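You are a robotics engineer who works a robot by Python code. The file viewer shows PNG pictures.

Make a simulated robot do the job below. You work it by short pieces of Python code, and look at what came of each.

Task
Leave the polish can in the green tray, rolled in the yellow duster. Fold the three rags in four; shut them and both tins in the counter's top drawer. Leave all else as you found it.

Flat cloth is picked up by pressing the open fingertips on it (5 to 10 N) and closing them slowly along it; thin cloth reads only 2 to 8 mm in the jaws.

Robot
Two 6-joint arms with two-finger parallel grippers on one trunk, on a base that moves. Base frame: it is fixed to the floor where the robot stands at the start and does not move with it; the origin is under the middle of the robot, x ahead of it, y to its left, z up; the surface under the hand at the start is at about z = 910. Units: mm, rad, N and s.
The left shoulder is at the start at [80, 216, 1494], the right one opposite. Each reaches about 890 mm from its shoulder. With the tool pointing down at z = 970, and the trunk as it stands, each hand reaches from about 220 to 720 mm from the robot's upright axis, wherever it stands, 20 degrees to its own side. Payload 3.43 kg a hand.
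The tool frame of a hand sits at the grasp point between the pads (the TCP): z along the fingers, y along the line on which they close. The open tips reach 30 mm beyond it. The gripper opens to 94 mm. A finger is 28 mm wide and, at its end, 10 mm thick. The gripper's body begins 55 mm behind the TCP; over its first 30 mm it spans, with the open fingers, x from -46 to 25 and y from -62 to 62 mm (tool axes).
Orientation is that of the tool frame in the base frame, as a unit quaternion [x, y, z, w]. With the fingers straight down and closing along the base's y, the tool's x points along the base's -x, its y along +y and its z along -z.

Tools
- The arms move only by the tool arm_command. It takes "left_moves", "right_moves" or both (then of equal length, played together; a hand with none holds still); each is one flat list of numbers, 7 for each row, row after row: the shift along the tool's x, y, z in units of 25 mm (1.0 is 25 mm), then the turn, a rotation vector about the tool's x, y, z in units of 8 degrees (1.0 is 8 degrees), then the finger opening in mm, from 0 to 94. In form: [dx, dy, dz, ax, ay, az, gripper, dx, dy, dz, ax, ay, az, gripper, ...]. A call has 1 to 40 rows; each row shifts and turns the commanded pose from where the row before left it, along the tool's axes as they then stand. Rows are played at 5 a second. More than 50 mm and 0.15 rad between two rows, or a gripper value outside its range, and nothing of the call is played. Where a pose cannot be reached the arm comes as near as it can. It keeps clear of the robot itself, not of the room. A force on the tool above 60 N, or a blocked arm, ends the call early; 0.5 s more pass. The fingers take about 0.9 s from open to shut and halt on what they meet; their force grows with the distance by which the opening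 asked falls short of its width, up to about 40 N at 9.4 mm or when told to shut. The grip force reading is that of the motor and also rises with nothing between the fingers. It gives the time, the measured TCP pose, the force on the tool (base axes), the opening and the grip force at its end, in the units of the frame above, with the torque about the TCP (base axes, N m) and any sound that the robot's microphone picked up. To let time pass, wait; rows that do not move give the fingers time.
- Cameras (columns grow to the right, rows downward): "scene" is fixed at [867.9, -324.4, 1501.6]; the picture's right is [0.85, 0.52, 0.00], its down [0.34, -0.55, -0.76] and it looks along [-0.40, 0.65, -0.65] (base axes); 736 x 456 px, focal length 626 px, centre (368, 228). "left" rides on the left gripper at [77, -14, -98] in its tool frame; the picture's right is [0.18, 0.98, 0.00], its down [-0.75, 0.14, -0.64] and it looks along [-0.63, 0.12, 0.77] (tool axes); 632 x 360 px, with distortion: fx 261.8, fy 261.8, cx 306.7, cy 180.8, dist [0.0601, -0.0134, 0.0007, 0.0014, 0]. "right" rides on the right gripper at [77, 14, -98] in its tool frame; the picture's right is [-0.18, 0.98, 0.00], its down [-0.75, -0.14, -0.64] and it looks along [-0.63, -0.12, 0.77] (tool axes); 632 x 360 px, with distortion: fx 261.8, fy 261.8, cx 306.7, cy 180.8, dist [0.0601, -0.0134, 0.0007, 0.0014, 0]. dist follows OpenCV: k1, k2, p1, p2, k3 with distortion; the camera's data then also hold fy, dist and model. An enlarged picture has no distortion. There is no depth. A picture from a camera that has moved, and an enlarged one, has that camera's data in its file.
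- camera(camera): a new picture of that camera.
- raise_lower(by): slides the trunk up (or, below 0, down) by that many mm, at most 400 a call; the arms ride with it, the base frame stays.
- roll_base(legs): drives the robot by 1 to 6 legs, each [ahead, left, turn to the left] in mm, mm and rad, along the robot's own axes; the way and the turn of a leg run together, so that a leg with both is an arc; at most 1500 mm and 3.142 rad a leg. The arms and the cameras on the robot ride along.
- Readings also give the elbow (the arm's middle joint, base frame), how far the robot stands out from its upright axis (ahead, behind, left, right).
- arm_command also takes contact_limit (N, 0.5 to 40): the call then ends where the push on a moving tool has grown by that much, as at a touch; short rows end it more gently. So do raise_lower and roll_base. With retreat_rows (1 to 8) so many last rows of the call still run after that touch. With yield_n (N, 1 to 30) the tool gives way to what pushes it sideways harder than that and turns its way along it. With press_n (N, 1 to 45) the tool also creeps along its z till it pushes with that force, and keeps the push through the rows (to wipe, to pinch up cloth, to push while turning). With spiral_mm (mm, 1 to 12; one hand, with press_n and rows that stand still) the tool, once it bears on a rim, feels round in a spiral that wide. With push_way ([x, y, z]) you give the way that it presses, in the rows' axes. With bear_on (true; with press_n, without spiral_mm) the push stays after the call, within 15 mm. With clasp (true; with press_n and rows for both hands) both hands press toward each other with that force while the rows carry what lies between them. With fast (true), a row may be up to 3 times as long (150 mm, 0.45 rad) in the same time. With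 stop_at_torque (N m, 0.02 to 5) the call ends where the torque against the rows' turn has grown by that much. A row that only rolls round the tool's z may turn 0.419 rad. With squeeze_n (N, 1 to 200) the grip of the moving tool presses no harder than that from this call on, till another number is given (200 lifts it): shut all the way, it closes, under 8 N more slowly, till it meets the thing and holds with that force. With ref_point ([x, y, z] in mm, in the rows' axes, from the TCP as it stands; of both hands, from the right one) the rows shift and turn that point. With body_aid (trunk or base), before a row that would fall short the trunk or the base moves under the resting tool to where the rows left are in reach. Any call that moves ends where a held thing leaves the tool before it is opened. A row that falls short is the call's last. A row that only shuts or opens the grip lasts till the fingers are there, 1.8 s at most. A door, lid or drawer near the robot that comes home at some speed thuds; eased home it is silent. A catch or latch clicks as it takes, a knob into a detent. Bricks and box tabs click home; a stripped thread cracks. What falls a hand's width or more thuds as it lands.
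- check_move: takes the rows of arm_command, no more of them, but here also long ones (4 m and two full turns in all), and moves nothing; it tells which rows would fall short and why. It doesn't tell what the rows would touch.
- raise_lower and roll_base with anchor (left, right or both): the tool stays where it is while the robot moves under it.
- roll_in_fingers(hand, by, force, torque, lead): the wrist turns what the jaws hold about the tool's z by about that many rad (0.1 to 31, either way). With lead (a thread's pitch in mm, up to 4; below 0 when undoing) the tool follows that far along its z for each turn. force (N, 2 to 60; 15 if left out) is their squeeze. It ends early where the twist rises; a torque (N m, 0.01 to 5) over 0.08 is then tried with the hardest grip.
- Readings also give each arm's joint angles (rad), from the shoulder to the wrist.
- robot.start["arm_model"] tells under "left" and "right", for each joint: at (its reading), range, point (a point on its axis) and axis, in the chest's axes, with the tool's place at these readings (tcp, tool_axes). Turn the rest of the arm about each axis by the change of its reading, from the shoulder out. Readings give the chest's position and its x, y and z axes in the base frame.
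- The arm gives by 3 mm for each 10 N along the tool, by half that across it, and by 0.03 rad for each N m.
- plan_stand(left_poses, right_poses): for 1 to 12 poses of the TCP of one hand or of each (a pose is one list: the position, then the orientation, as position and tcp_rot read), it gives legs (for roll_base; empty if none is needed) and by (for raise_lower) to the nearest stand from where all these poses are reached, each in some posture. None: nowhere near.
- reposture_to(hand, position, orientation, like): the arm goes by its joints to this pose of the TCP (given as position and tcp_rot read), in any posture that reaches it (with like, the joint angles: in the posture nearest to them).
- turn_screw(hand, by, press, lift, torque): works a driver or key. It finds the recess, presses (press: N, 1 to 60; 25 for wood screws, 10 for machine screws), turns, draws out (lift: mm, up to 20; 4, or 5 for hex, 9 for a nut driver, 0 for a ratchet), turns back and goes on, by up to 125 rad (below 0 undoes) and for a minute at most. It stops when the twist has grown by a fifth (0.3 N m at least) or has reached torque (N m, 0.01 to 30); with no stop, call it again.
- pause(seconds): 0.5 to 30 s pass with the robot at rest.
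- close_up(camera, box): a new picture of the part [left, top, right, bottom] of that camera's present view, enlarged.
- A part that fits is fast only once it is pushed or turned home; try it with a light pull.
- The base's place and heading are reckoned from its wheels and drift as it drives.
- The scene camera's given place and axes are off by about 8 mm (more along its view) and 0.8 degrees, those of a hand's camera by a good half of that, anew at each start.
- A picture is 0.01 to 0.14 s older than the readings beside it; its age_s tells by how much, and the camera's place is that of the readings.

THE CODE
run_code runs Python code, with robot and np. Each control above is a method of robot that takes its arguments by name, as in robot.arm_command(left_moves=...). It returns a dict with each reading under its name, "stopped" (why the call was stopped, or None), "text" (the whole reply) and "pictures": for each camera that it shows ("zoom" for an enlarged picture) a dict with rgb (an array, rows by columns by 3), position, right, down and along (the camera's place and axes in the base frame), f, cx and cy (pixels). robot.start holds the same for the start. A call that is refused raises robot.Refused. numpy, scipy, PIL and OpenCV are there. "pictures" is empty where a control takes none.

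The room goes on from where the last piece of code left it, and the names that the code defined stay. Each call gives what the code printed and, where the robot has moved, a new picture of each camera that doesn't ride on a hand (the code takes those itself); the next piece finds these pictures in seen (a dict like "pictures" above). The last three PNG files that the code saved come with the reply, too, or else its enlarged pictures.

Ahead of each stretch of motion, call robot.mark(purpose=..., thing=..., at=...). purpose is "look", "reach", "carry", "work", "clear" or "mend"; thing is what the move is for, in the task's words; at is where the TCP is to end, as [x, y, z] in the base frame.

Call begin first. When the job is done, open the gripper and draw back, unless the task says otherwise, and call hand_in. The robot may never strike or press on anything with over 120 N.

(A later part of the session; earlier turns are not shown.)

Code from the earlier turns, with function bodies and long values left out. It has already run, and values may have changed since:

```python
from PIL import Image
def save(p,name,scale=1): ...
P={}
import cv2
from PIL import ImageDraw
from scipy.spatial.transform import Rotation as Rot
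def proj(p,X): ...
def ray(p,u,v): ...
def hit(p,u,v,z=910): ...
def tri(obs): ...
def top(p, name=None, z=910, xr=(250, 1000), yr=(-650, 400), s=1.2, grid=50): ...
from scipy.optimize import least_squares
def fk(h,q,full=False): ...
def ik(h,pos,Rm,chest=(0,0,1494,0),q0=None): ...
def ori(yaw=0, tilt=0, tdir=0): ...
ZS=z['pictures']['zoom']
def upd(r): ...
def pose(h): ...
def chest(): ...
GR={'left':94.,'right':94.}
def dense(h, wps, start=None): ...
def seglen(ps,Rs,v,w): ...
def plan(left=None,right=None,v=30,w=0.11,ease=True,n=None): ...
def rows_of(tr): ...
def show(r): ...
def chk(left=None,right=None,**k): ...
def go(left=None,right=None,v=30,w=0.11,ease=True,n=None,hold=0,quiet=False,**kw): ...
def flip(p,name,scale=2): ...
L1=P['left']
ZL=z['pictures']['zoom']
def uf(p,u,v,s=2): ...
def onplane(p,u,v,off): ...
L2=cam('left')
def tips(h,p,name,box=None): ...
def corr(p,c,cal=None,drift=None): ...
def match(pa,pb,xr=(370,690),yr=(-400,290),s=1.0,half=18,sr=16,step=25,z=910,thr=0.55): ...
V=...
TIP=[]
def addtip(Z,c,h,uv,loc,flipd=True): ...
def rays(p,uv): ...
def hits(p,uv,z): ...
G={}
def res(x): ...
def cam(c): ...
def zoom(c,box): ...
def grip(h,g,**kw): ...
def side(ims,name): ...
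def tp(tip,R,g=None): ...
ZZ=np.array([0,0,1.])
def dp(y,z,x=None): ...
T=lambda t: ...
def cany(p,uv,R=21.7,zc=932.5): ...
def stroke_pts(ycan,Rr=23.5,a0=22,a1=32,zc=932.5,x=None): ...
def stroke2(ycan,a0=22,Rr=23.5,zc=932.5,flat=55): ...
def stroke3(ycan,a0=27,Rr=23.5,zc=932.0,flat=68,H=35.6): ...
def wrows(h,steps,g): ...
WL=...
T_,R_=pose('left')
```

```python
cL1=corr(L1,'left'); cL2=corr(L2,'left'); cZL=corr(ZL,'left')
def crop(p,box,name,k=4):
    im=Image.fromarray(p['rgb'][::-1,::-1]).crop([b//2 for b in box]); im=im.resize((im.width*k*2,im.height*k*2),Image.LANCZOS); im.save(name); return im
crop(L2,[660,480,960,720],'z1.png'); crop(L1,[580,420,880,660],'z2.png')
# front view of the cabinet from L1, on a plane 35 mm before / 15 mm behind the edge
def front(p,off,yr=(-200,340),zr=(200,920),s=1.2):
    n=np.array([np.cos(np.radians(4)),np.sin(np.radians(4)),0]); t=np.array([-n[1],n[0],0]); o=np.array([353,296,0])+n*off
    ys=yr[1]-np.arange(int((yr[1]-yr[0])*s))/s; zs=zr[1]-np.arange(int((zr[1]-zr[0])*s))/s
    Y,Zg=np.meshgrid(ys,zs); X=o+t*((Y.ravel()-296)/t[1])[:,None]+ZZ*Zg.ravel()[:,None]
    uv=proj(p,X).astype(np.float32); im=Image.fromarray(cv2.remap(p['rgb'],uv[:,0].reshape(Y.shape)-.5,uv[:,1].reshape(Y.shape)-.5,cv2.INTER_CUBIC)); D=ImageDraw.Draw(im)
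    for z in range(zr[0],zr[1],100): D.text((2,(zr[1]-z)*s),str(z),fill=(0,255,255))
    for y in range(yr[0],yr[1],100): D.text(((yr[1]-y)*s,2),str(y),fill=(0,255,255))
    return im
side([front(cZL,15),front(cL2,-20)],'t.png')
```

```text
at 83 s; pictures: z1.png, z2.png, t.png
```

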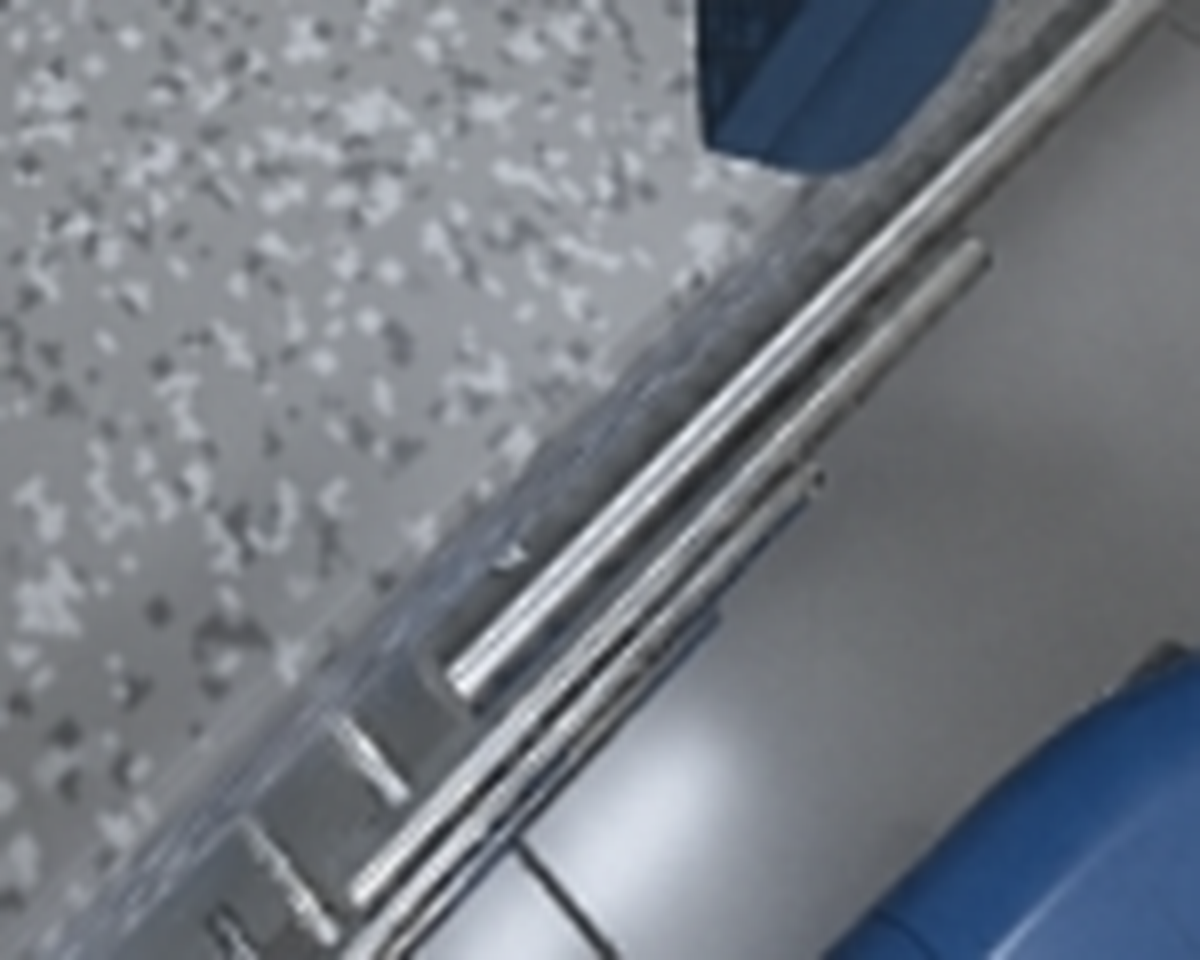

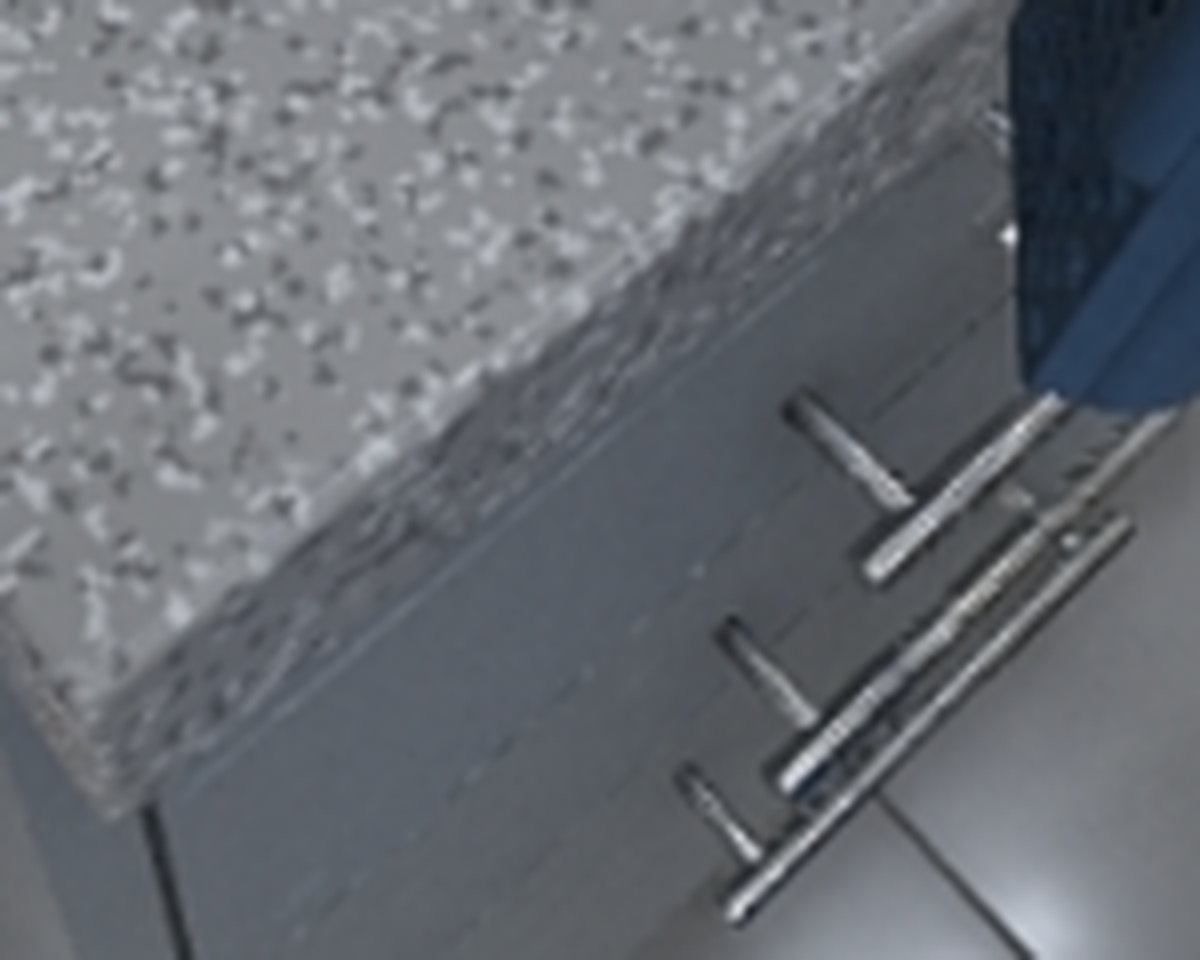

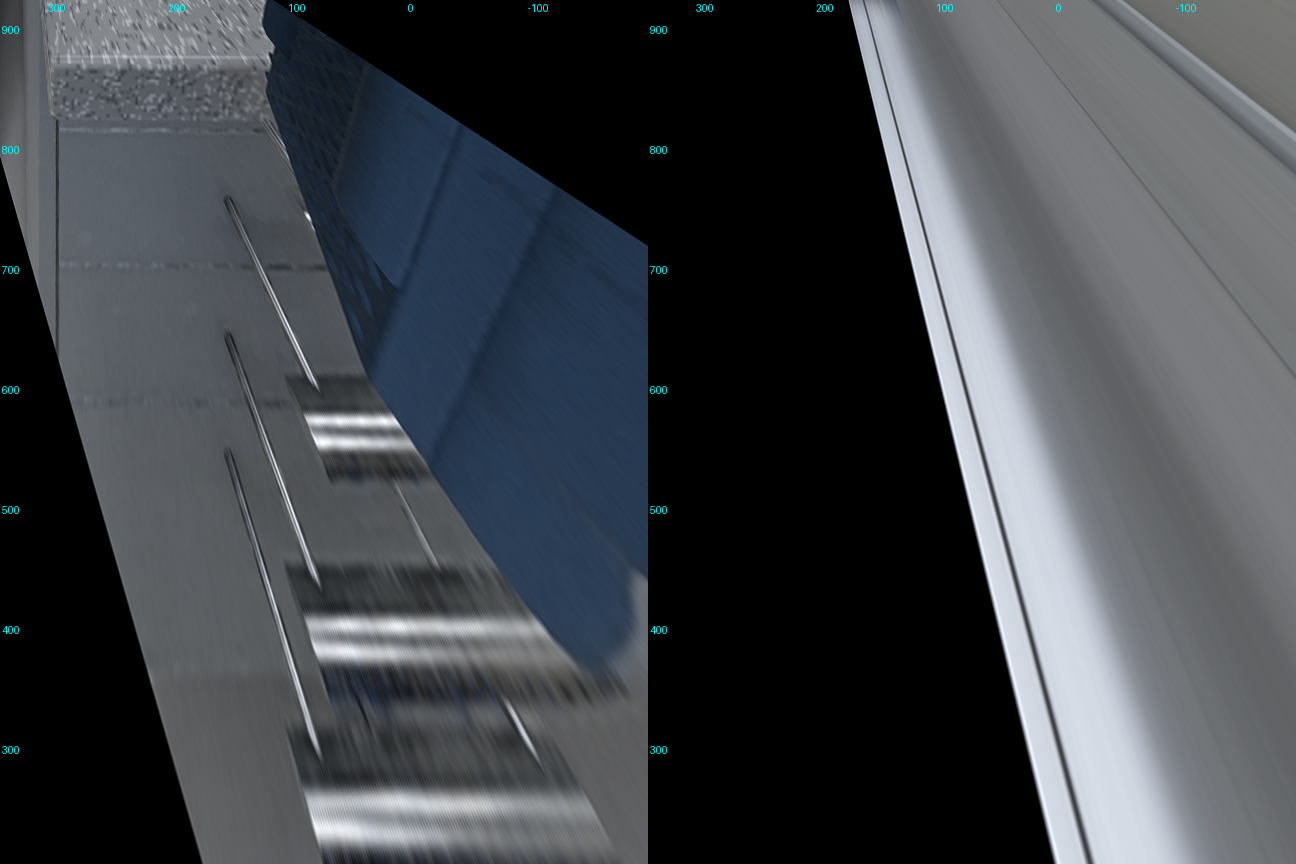

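```python
a1=lambda u,v:uf(cL1,580+u/4,420+v/4); a2=lambda u,v:uf(cL2,660+u/4,480+v/4)
print('bar1 left',tri([a1(1008,237),a2(462,688)]))
print('bar2 left',tri([a1(875,578),a2(358,897)]))
print('bar4 right',tri([a1(1128,527),a2(715,622)]))
print('post2 at bar',tri([a1(915,508),a2(405,800)]))
print('rod foot',hit(*uf(cL1,1027,692),250),hit(*uf(cL1,1027,692),300))
for z in [830,800,760]: print(z,hit(*uf(cL2,970,457),z),hit(*a2(985,252),z-110))
```

```text
bar1 left (array([365.9, 121.6, 800.3]), [0.5068860772043561, 0.5068860772043056])
bar2 left (array([366. , 119.2, 648.4]), [0.4718797944017255, 0.4718797944017445])
bar4 right (array([374.7, -66.5, 404.3]), [0.02886941140264459, 0.028869411402501995])
post2 at bar (array([372. , 101.5, 651.1]), [0.8223554591575628, 0.8223554591574521])
rod foot [ 142.2 -178.4  250. ] [ 149.9 -150.   300. ]
830 [374.6 -48.8 830. ] [371.8 -37.2 720. ]
800 [378.8 -75.1 800. ] [374.7 -55.6 690. ]
760 [ 384.5 -110.1  760. ] [378.5 -80.1 650. ]
at 83 s; pictures: none, as the robot has not moved
```

```python
robot.mark(purpose='reach',thing='grey rag',at=[785,107,990])
r=upd(robot.roll_base(legs=[[38,140,0]],anchor='left')); print(r['stopped'],r['robot x, y, heading']); show(r)
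l=cam('left'); p=cam('right'); s=cam('scene')
for a,b in [(l,s),(p,s)]:
    m=match(a,b,xr=(380,700),yr=(-100,290),step=18); print(len(m),np.median([x[2] for x in m],0) if m else '')
flip(p,'r.png'); flip(l,'l.png')
```

```text
None [88.7, 37.4, -0.002]
t 87.1 stopped: None chest [91.0, 34.6, 1493.6]
  left [734.4, 133.3, 1030.6] z [0.08, 0.0, -1.0] y [0.96, 0.25, 0.08] F [0.6, 2.2, -0.4] open 54.6 gf 0.0
  right [542.9, -172.9, 1033.8] z [0.14, 0.0, -0.99] y [-0.18, 0.98, -0.02] F [0.8, 0.7, -1.4] open 46.1 gf 0.1
48 [ 0.4 -4.6  0. ]
58 [ 4.1 -0.2  0. ]
at 87 s; pictures: scene, r.png, l.png
```

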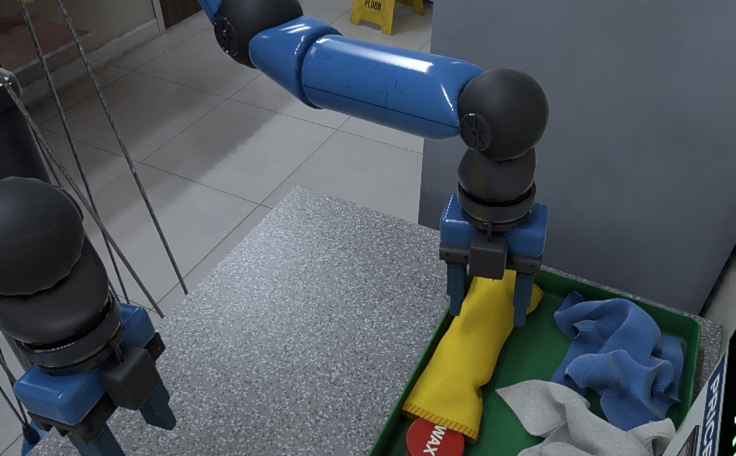

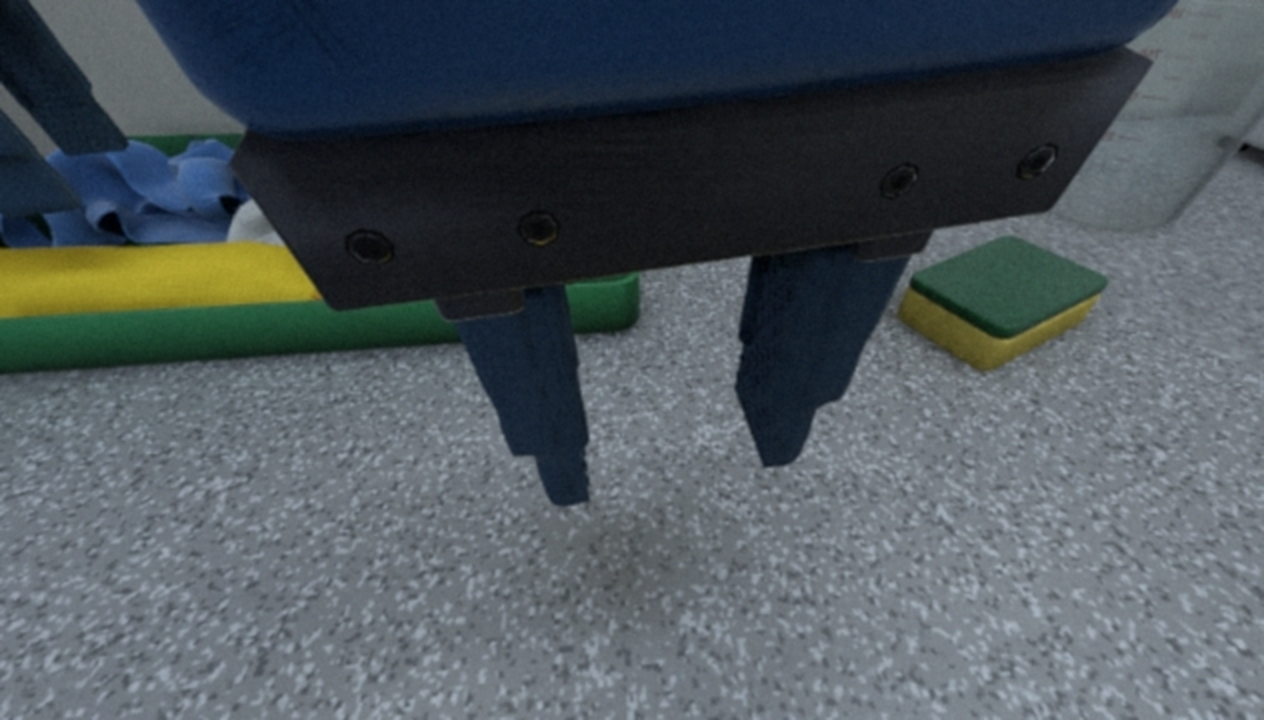

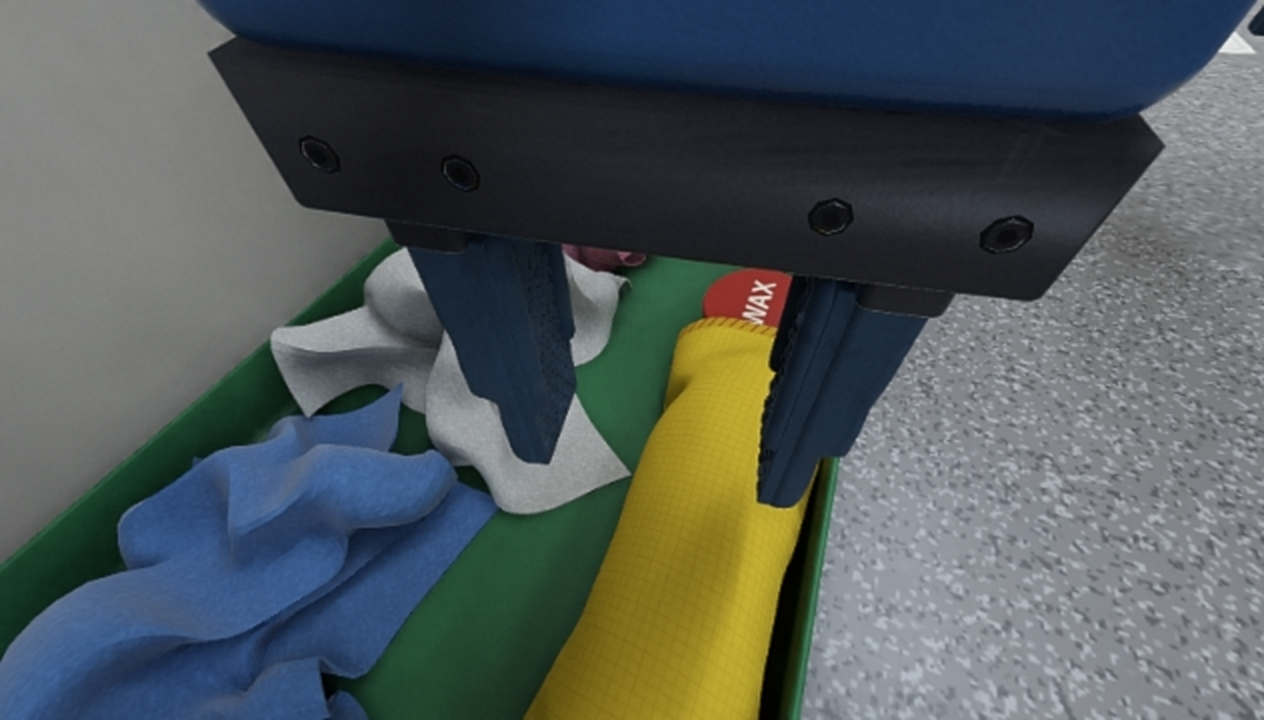

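```python
def rawcam(c):
    return robot.camera(camera=c)['pictures'][c]
V['L6']=(rawcam('left'),'left',2);V['R6']=(rawcam('right'),'right',2);V['S6']=(rawcam('scene'),'scene',0)
def addm(a,b,**k):
    m=match(corr(V[a][0],V[a][1]),corr(V[b][0],V[b][1]),**k); print(a,b,len(m)); G[(a,b)]=[(x[0],x[1]) for x in m]
for a,b in [('L6','S6'),('R6','S6'),('L6','R6'),('R6','R3'),('L6','L3'),('R6','L2')]: addm(a,b,xr=(370,900),yr=(-500,300),step=18)
NE=2
def res(x):
    cal={'left':x[:6],'right':x[6:12],'scene':x[12:18]}; zt=910+x[18]; DR=[None]+[x[22+3*i:25+3*i] for i in range(NE)]; out=[]
    cp=lambda n:corr(V[n][0],V[n][1],cal,DR[V[n][2]])
    for (a,b),l in G.items():
        if len(l)<3: continue
        e=hits(cp(a),[u for u,_ in l],zt)-hits(cp(b),[u for _,u in l],zt)
        out+=list(e[:,:2].ravel()/0.6/np.sqrt(max(1,len(l)/20)))
    for Z,c,T,R,o,s_,loc,uv in TIP:
        X=T+R@np.array([loc+np.sign(loc)*x[20],s_*(o+x[19]),30+x[21]])
        if c=='scene': X=Rot.from_euler('z',DR[1][2]/1000).apply(X)+[DR[1][0],DR[1][1],0]
        q=corr(Z,c,cal); d=rays(q,[uv])[0]; d/=np.linalg.norm(d); out+=list(np.cross(X-q['position'],d)/(0.7 if c=='scene' else 0.3))
    out+=list(x[:12]/np.array([3,3,3,5,5,5]*2))+list(x[12:18]/np.array([5,5,8,9,9,9]))+[x[18]/0.4]+list(x[19:22]/0.7)+list(x[22:]/np.array([4,4,8]*NE))
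    return np.array(out)
sol=least_squares(res,np.zeros(22+3*NE),loss='soft_l1'); x=sol.x
print(x[:6],x[6:12],x[12:18],x[18:22],x[22:],np.sqrt(np.mean(sol.fun**2)))
CAL={'left':x[:6].copy(),'right':x[6:12].copy(),'scene':x[12:18].copy()}
def invd(d):
    Rz=Rot.from_euler('z',-d[2]/1000).as_matrix(); t=-Rz@np.array([d[0],d[1],0]); return np.array([t[0],t[1],-d[2]])
SD=invd(x[-3:])
def fix(p,c): return corr(p,c,None,SD if c=='scene' else None)
def cam(c):
    P[c]=fix(robot.camera(camera=c)['pictures'][c],c); return P[c]
def zoom(c,box): return fix(robot.close_up(camera=c,box=box)['pictures']['zoom'],c)
l=cam('left'); p=cam('right'); s=cam('scene')
for a,b in [(l,s),(p,s)]:
    m=match(a,b,xr=(380,700),yr=(-100,290),step=18); print(len(m),np.median([x[2] for x in m],0) if m else '')
cZS=fix(ZS,'scene')
print('grey corner',tri([(cZS,499/2,646/2),uf(l,630,474)]))
side([top(l,None,914,(700,960),(-20,240),2.6,20),top(s,None,914,(700,960),(-20,240),2.6,20)],'t.png')
```

```text
L6 S6 52
R6 S6 64
L6 R6 67
R6 R3 46
L6 L3 8
R6 L2 2
[ 3.3  1.   0.   4.  -3.5 -5.7] [ 5.4  3.  -2.3  7.9 -1.7 12.1] [ -1.3 -12.2   7.3  -8.9   3.6   0.8] [-0.3  0.9 -0.2 -0.7] [-0.2  0.7 -0.2  0.7 -0.7 -1.5] 1.1157833469502558
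48 [ 0.  -0.5  0. ]
59 [0.4 0.1 0. ]
grey corner (array([768.6, 107.5, 915.5]), [0.290539684620225, 0.29053968462040997])
at 87 s; pictures: t.png
```

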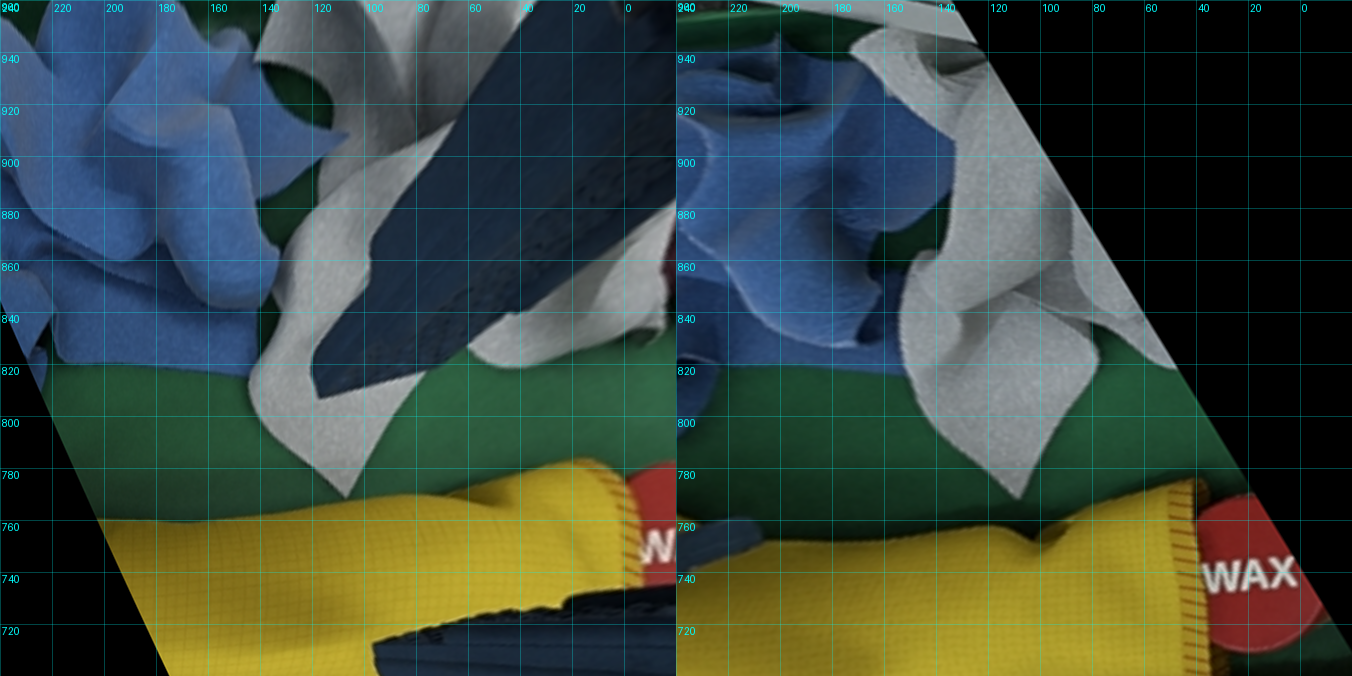

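```python
def hv(deg): return np.array([np.cos(np.radians(deg)),np.sin(np.radians(deg)),0])
K=np.array([768.6,107.5,913.5]); C=K+hv(7)*21
WL=[([C[0]-2,C[1],1036],ori(7,2,-13),28)]
chk(WL,w=0.14)
robot.mark(purpose='reach',thing='grey rag',at=[float(C[0]),float(C[1]),944])
r=go(WL,w=0.14)
r=upd(robot.raise_lower(by=-76)); show(r)
WL=[([C[0],C[1],953],ori(7),28)]
chk(WL)
flip(cam('left'),'l.png'); save(zoom('scene',[430,310,630,450]),'z1.png',2)
```

```text
12 rows: every row is in reach
left miss [ 0.4  0.9 -0.3] ang 0.3
t 89.9 stopped: None chest [91.4, 35.7, 1493.6]
  left [787.8, 111.0, 1035.7] z [0.03, -0.01, -1.0] y [-0.12, 0.99, -0.01] F [-0.4, 0.8, 0.4] open 28.6 gf 0.1
  right [543.1, -172.1, 1033.8] z [0.14, 0.0, -0.99] y [-0.18, 0.98, -0.02] F [1.1, -0.6, -0.8] open 46.1 gf 0.0
   left joints allow a turn about the tool's z of [3.316, -2.618]
t 91.4 stopped: None chest [91.5, 35.9, 1417.2]
  left [788.1, 111.2, 960.7] z [0.03, -0.01, -1.0] y [-0.12, 0.99, -0.01] F [0.4, 0.6, -1.2] open 28.6 gf 0.1
  right [543.1, -171.6, 958.3] z [0.14, 0.0, -0.99] y [-0.18, 0.98, -0.02] F [0.7, 0.4, 0.5] open 46.1 gf 0.0
2 rows: every row is in reach
at 91 s; pictures: scene, l.png, z1.png
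```

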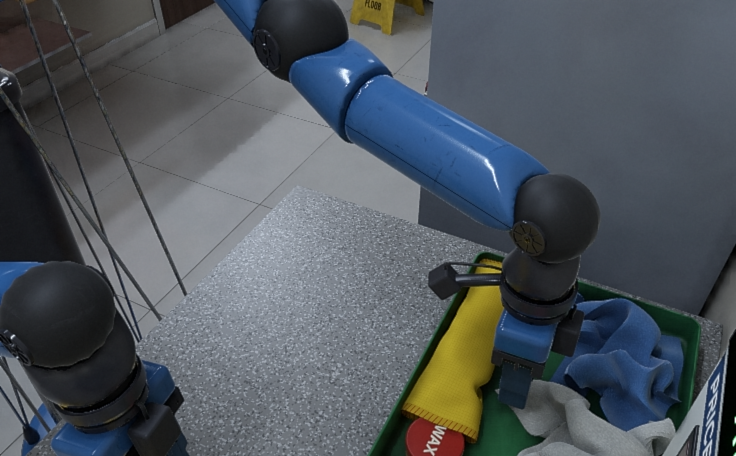

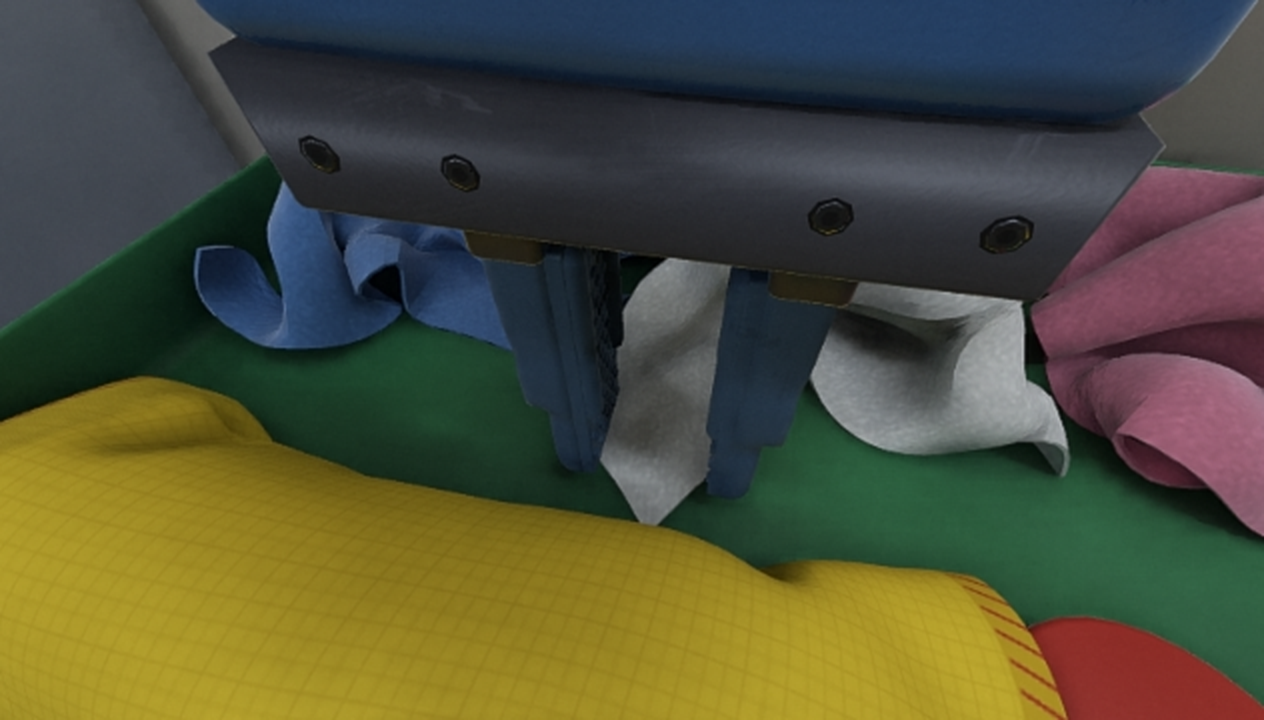

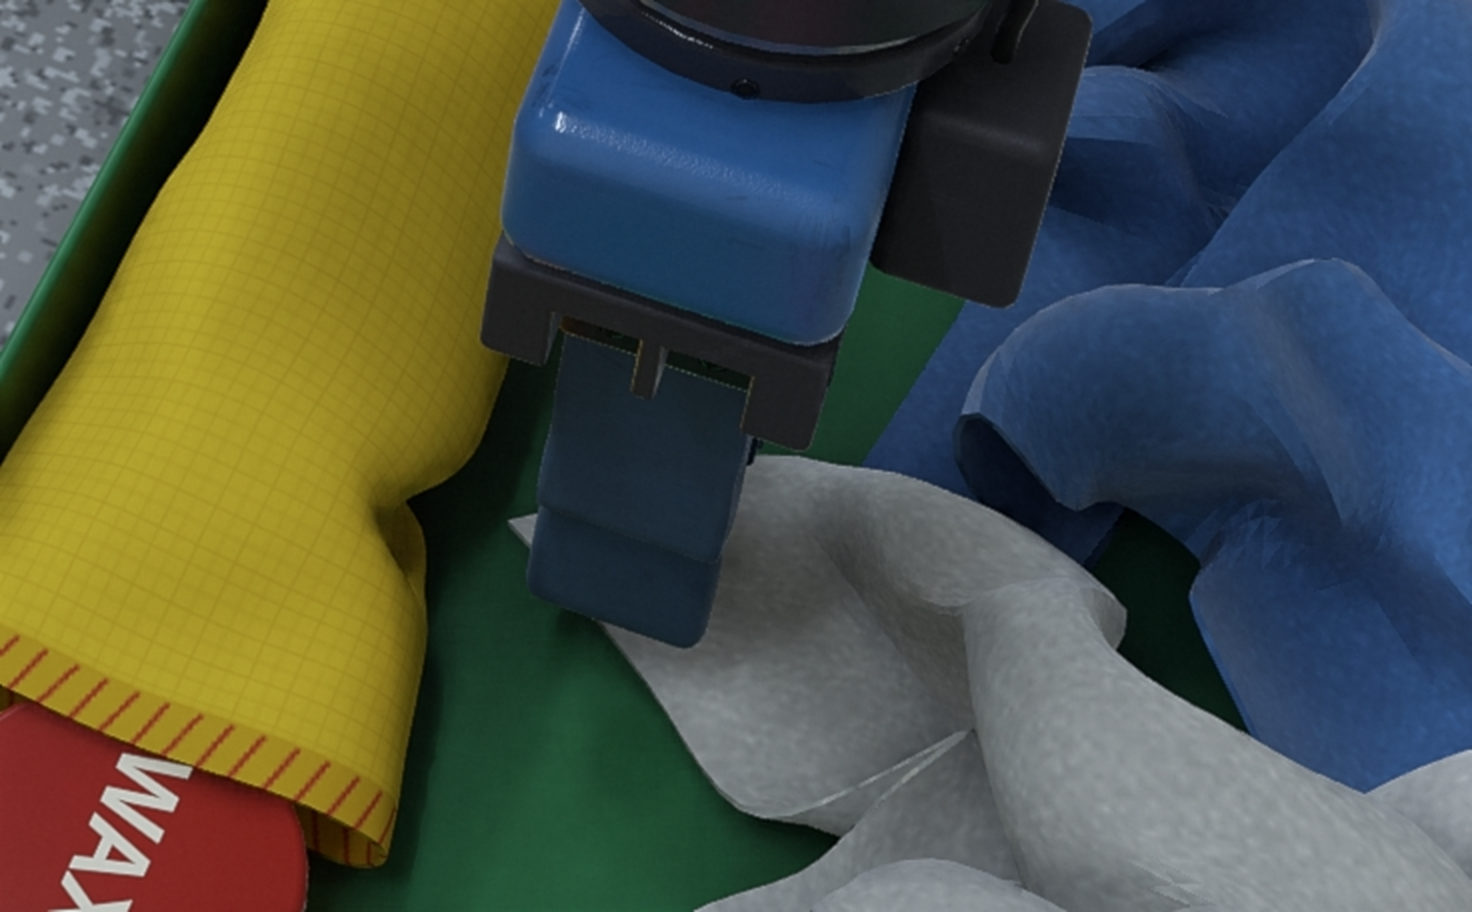

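```python
def pinch(hs,g,down=4,N=7,shift=0.0,n=5,**kw):
    if isinstance(hs,str): hs=[hs]
    rows=[0,0,down/25,0,0,0,g]+[0,0,0,0,0,0,g]*3
    r=upd(robot.arm_command(**{h+'_moves':rows for h in hs},press_n=N,**kw))
    print('pressed',[(h,r[h+'_position'],r[h+'_wrist_force']) for h in hs],r['stopped'])
    rows=[]
    for k in range(1,n+1): rows+=[0,shift/n/25,0,0,0,0,float(g*(1-k/n))]
    rows+=[0,0,0,0,0,0,0]
    r=upd(robot.arm_command(**{h+'_moves':rows for h in hs},press_n=N)); show(r)
    for h in hs: GR[h]=0.
    return r
r=go([([C[0]+1,C[1],950],ori(7),28)],v=8,squeeze_n=200)
r=pinch('left',28)
flip(cam('left'),'l.png'); save(zoom('scene',[430,310,630,450]),'z1.png',2)
```

```text
left miss [-1.3  0.2  0.5] ang 0.5
t 92.7 stopped: None chest [91.4, 35.8, 1416.9]
  left [789.1, 110.3, 950.5] z [0.01, -0.0, -1.0] y [-0.12, 0.99, -0.0] F [0.5, -0.1, -0.1] open 28.6 gf 0.1
  right [543.0, -171.6, 957.9] z [0.14, 0.0, -0.99] y [-0.18, 0.98, -0.02] F [0.8, -0.1, -1.1] open 46.1 gf 0.0
   left joints allow a turn about the tool's z of [3.316, -2.618]
pressed [('left', [788.3, 110.5, 947.7], [0.9, 0.0, 0.1])] None
t 94.3 stopped: None chest [90.9, 35.9, 1417.0]
  left [787.1, 110.4, 945.9] z [0.01, -0.0, -1.0] y [-0.12, 0.99, -0.0] F [1.0, 0.5, 2.8] open 16.7 gf 0.0
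  right [542.7, -171.6, 958.0] z [0.14, 0.0, -0.99] y [-0.18, 0.98, -0.02] F [0.8, -0.1, -1.1] open 46.1 gf 0.0
   left_mean force [0.42, 0.35, 1.35]
   left hand out of reach, approached as far as the arm can row 2 (row 2: the arm is stretched; short by 0.0 mm and 0.0 rad)
   right_mean force [0.81, -0.11, -1.11]
   left joints allow a turn about the tool's z of [3.316, -2.618]
at 94 s; pictures: scene, l.png, z1.png
```

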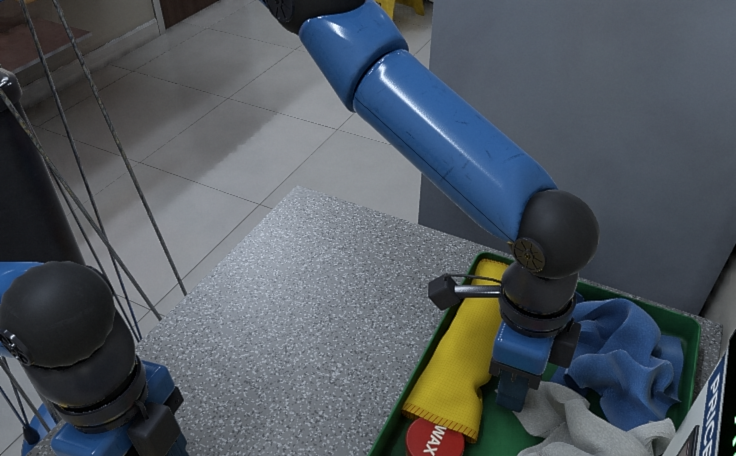

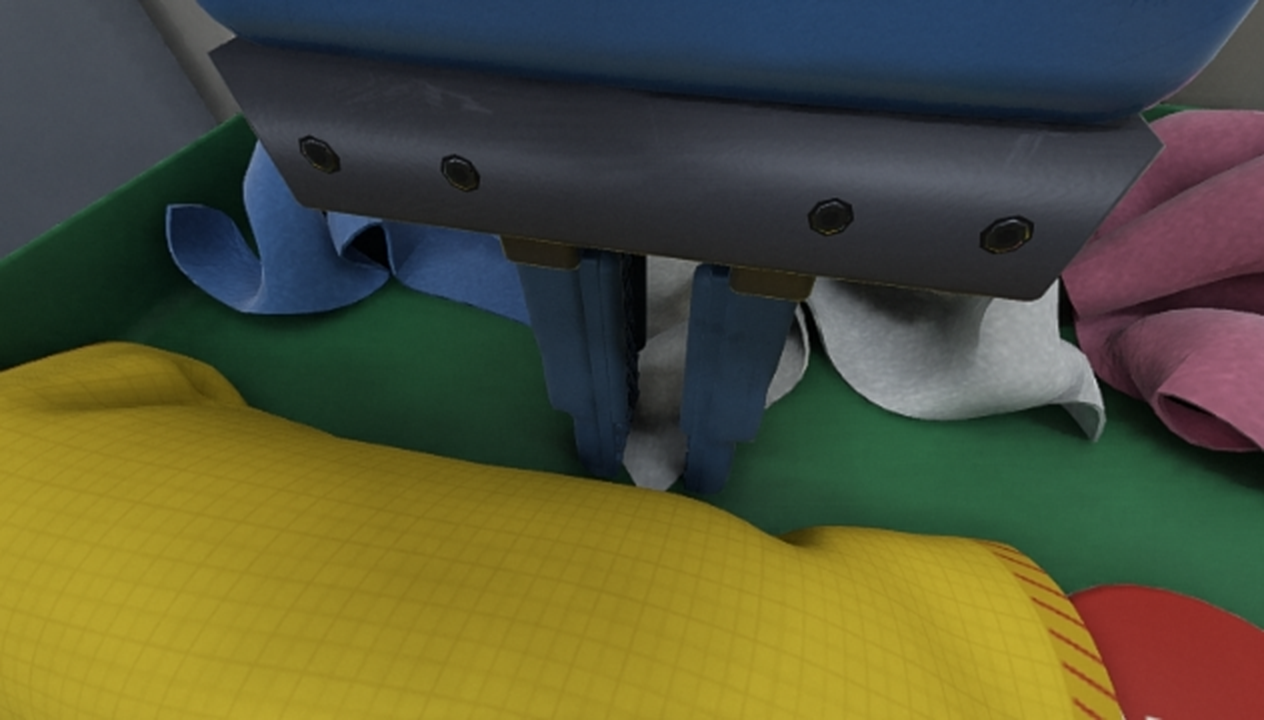

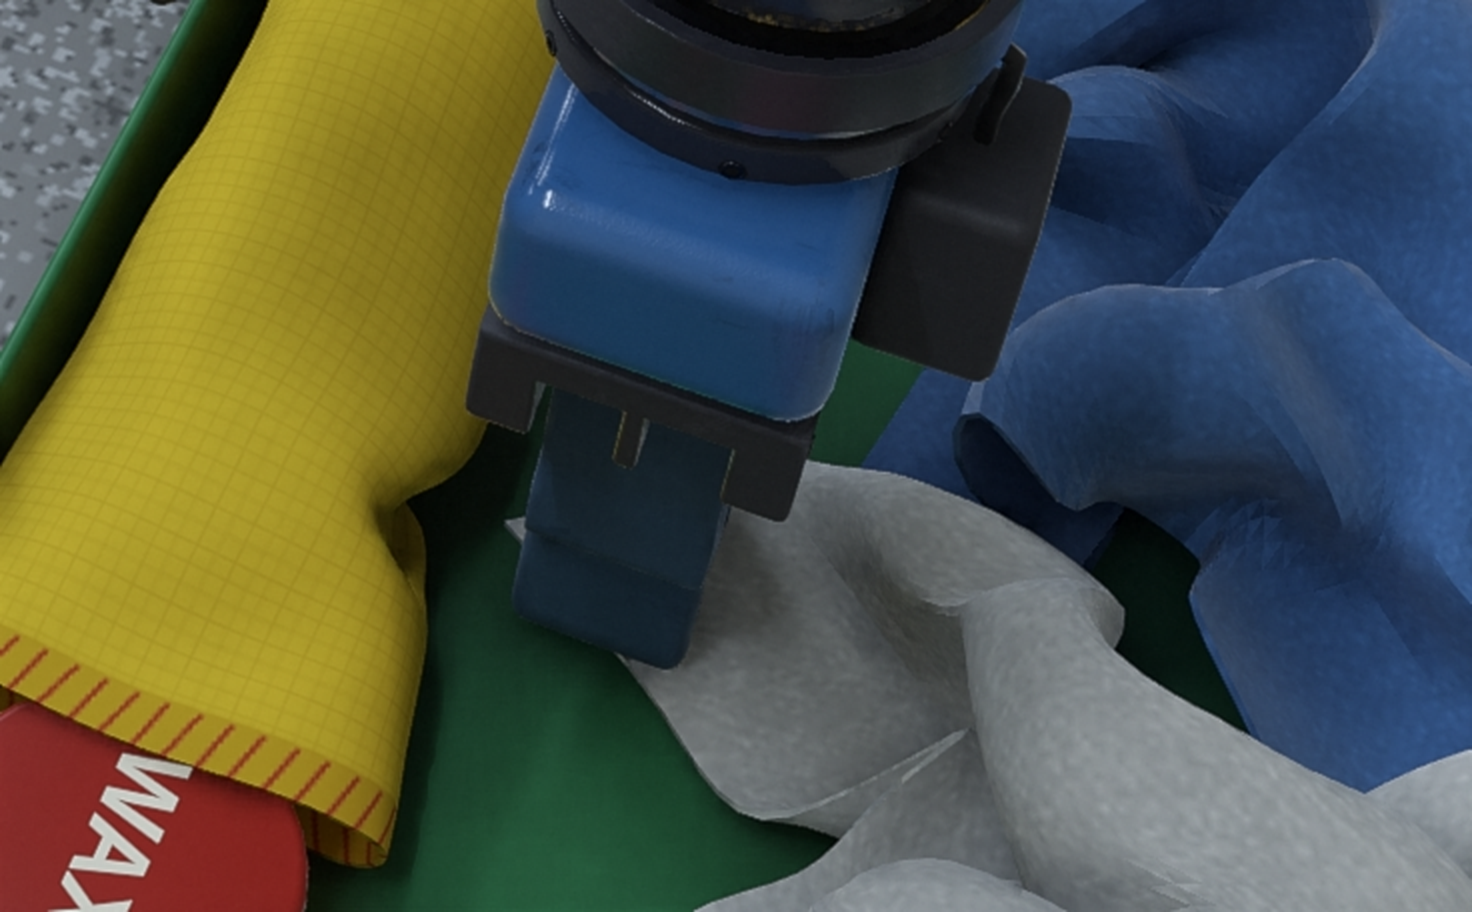

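```python
robot.mark(purpose='mend',thing='grey rag',at=[float(C[0]+1),float(C[1]),945])
GR['left']=17
r=go([([C[0],C[1],953],ori(7),30)],n=2,quiet=True)
r=upd(robot.raise_lower(by=-35,anchor='both')); show(r)
r=go([([C[0]+1.5,C[1],950],ori(7),30)],n=1,quiet=True)
r=pinch('left',30)
flip(cam('left'),'l.png'); save(zoom('scene',[430,310,630,450]),'z1.png',2)
```

```text
t 95.7 stopped: None chest [91.3, 35.8, 1418.0]
  left [788.6, 110.8, 952.2] z [-0.0, -0.01, -1.0] y [-0.13, 0.99, -0.01] F [1.3, 0.5, -0.8] open 29.6 gf 0.0
  right [542.9, -171.6, 957.9] z [0.14, 0.0, -0.99] y [-0.18, 0.98, -0.02] F [-0.6, -1.3, 1.5] open 46.1 gf 0.0
   left hand out of reach, approached as far as the arm can row 1
pressed [('left', [787.8, 110.5, 949.6], [0.1, -0.8, 0.1])] None
t 97.8 stopped: None chest [91.3, 35.8, 1416.6]
  left [786.8, 110.8, 948.0] z [0.0, 0.01, -1.0] y [-0.12, 0.99, 0.01] F [0.1, 0.3, 0.6] open 23.6 gf 0.1
  right [542.9, -171.6, 957.8] z [0.14, 0.0, -0.99] y [-0.18, 0.98, -0.02] F [0.1, -0.9, 0.6] open 46.1 gf 0.1
   left hand out of reach, approached as far as the arm can row 1 (row 1: the arm is stretched; short by 0.0 mm and 0.0 rad)
   left joints allow a turn about the tool's z of [0.0, -0.349]
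at 98 s; pictures: scene, l.png, z1.png
```

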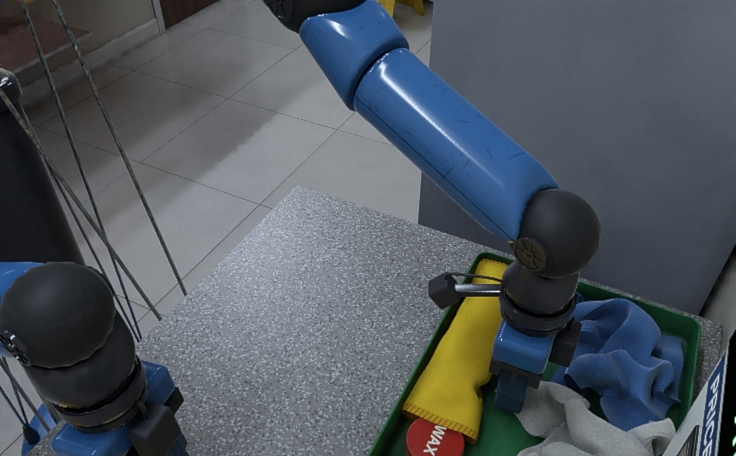

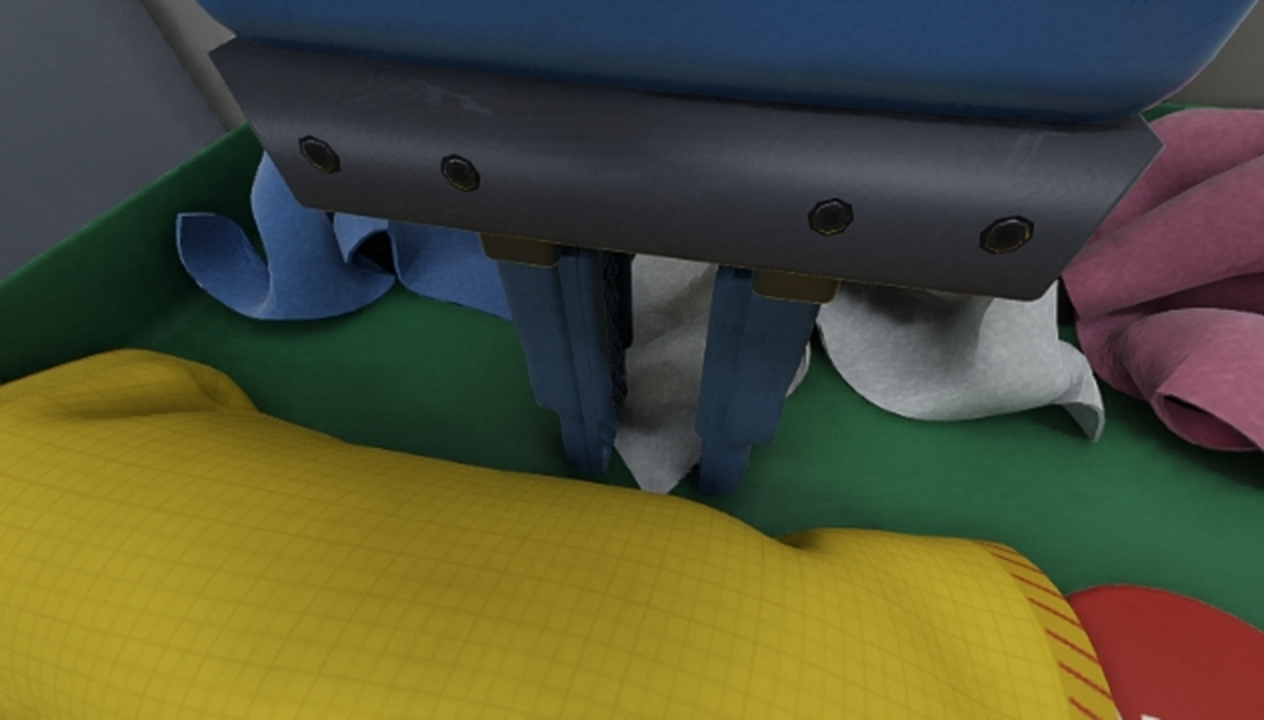

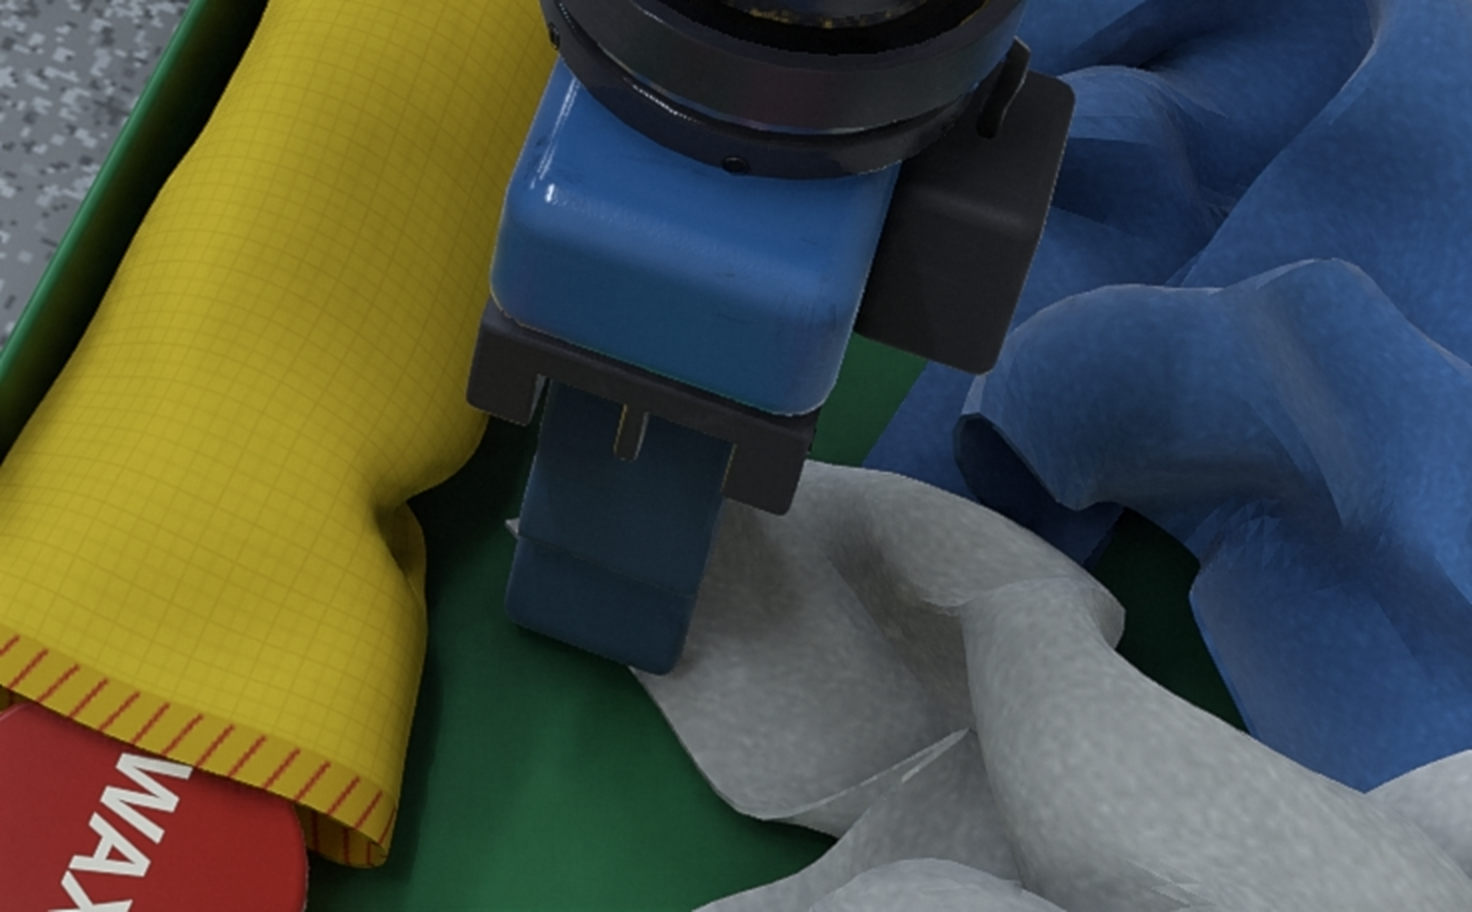

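```python
GR['left']=24
WL=[([C[0]+1.5,C[1],982],ori(7,1,-13),30)]; WR=[([540,-172,990],ori(10,18,0),46)]
chk(WL,WR); r=go(WL,WR)
r=upd(robot.raise_lower(by=-30)); show(r)
chk([([C[0]+1.5,C[1],935],ori(7,1,-13),30)])
```

```text
4 rows: every row is in reach
left miss [ 0.8 -0.4 -1. ] ang 0.4
right miss [-0.3 -0.8  0.2] ang 0.3
t 99.0 stopped: None chest [91.2, 35.9, 1417.2]
  left [791.7, 109.7, 981.0] z [0.01, -0.01, -1.0] y [-0.12, 0.99, -0.01] F [0.3, 0.7, -1.9] open 29.6 gf 0.0
  right [539.7, -172.8, 990.2] z [0.31, 0.0, -0.95] y [-0.16, 0.99, -0.05] F [1.4, -0.4, -2.5] open 46.1 gf 0.0
   left joints allow a turn about the tool's z of [3.316, -2.618]
   right joints allow a turn about the tool's z of [3.142, -2.793]
t 100.1 stopped: None chest [90.8, 35.8, 1387.2]
  left [791.9, 110.1, 951.9] z [0.01, -0.01, -1.0] y [-0.12, 0.99, -0.01] F [1.0, 0.3, 0.1] open 29.6 gf 0.1
  right [540.0, -172.8, 961.0] z [0.31, 0.0, -0.95] y [-0.16, 0.99, -0.05] F [-0.7, -1.2, 0.1] open 46.1 gf 0.1
3 rows: every row is in reach
at 100 s; pictures: scene
```

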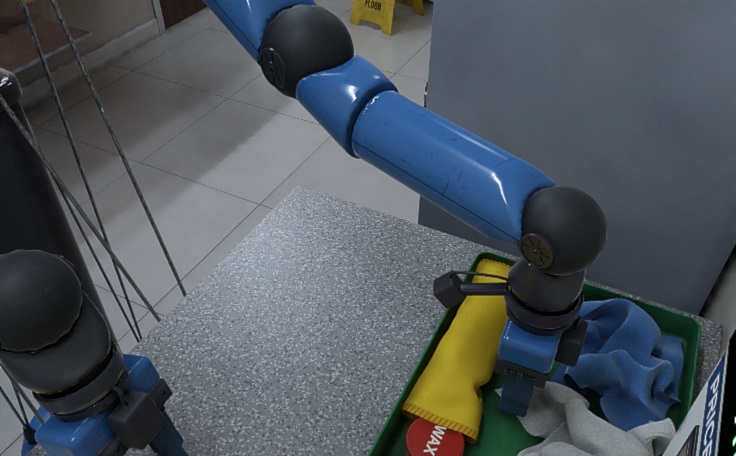

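```python
def pinch(hs,g,down=4,N=7,shift=0.0,n=5,**kw):
    if isinstance(hs,str): hs=[hs]
    rows=[0,0,down/25,0,0,0,g]+[0,0,0,0,0,0,g]*3
    r=upd(robot.arm_command(**{h+'_moves':rows for h in hs},press_n=N,**kw))
    print('pressed',[(h,r[h+'_position'],r[h+'_wrist_force']) for h in hs],r['stopped'])
    if r['stopped'] or any('out of reach' in k for k in r): print('NOT CLOSING'); return r
    if min(r[h+'_wrist_force'][2] for h in hs)<3.0:
        r=upd(robot.arm_command(**{h+'_moves':[0,0,0,0,0,0,g]*3 for h in hs},press_n=N))
        print('pressed',[(h,r[h+'_position'],r[h+'_wrist_force']) for h in hs],r['stopped'])
    rows=[]
    for k in range(1,n+1): rows+=[0,shift/n/25,0,0,0,0,float(g*(1-k/n))]
    rows+=[0,0,0,0,0,0,0]
    r=upd(robot.arm_command(**{h+'_moves':rows for h in hs},press_n=N)); show(r)
    for h in hs: GR[h]=0.
    return r
robot.mark(purpose='work',thing='grey rag',at=[float(C[0]+1),float(C[1]),945])
r=pinch('left',30,down=6)
flip(cam('left'),'l.png'); save(zoom('scene',[430,310,630,450]),'z1.png',2)
```

```text
pressed [('left', [792.8, 109.8, 945.7], [0.4, 0.5, 7.9])] None
t 108.6 stopped: None chest [90.2, 35.7, 1387.2]
  left [792.4, 109.5, 945.9] z [0.02, -0.01, -1.0] y [-0.12, 0.99, -0.01] F [0.6, -0.6, 7.0] open 0.0 gf 21.1
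  right [539.5, -172.9, 960.9] z [0.31, 0.0, -0.95] y [-0.16, 0.99, -0.05] F [-1.4, -1.8, -1.4] open 46.1 gf 0.0
   left_mean force [0.55, -0.33, 6.92]
   right_mean force [-1.36, -1.7, -1.32]
   left joints allow a turn about the tool's z of [3.316, -2.618]
at 109 s; pictures: scene, l.png, z1.png
```

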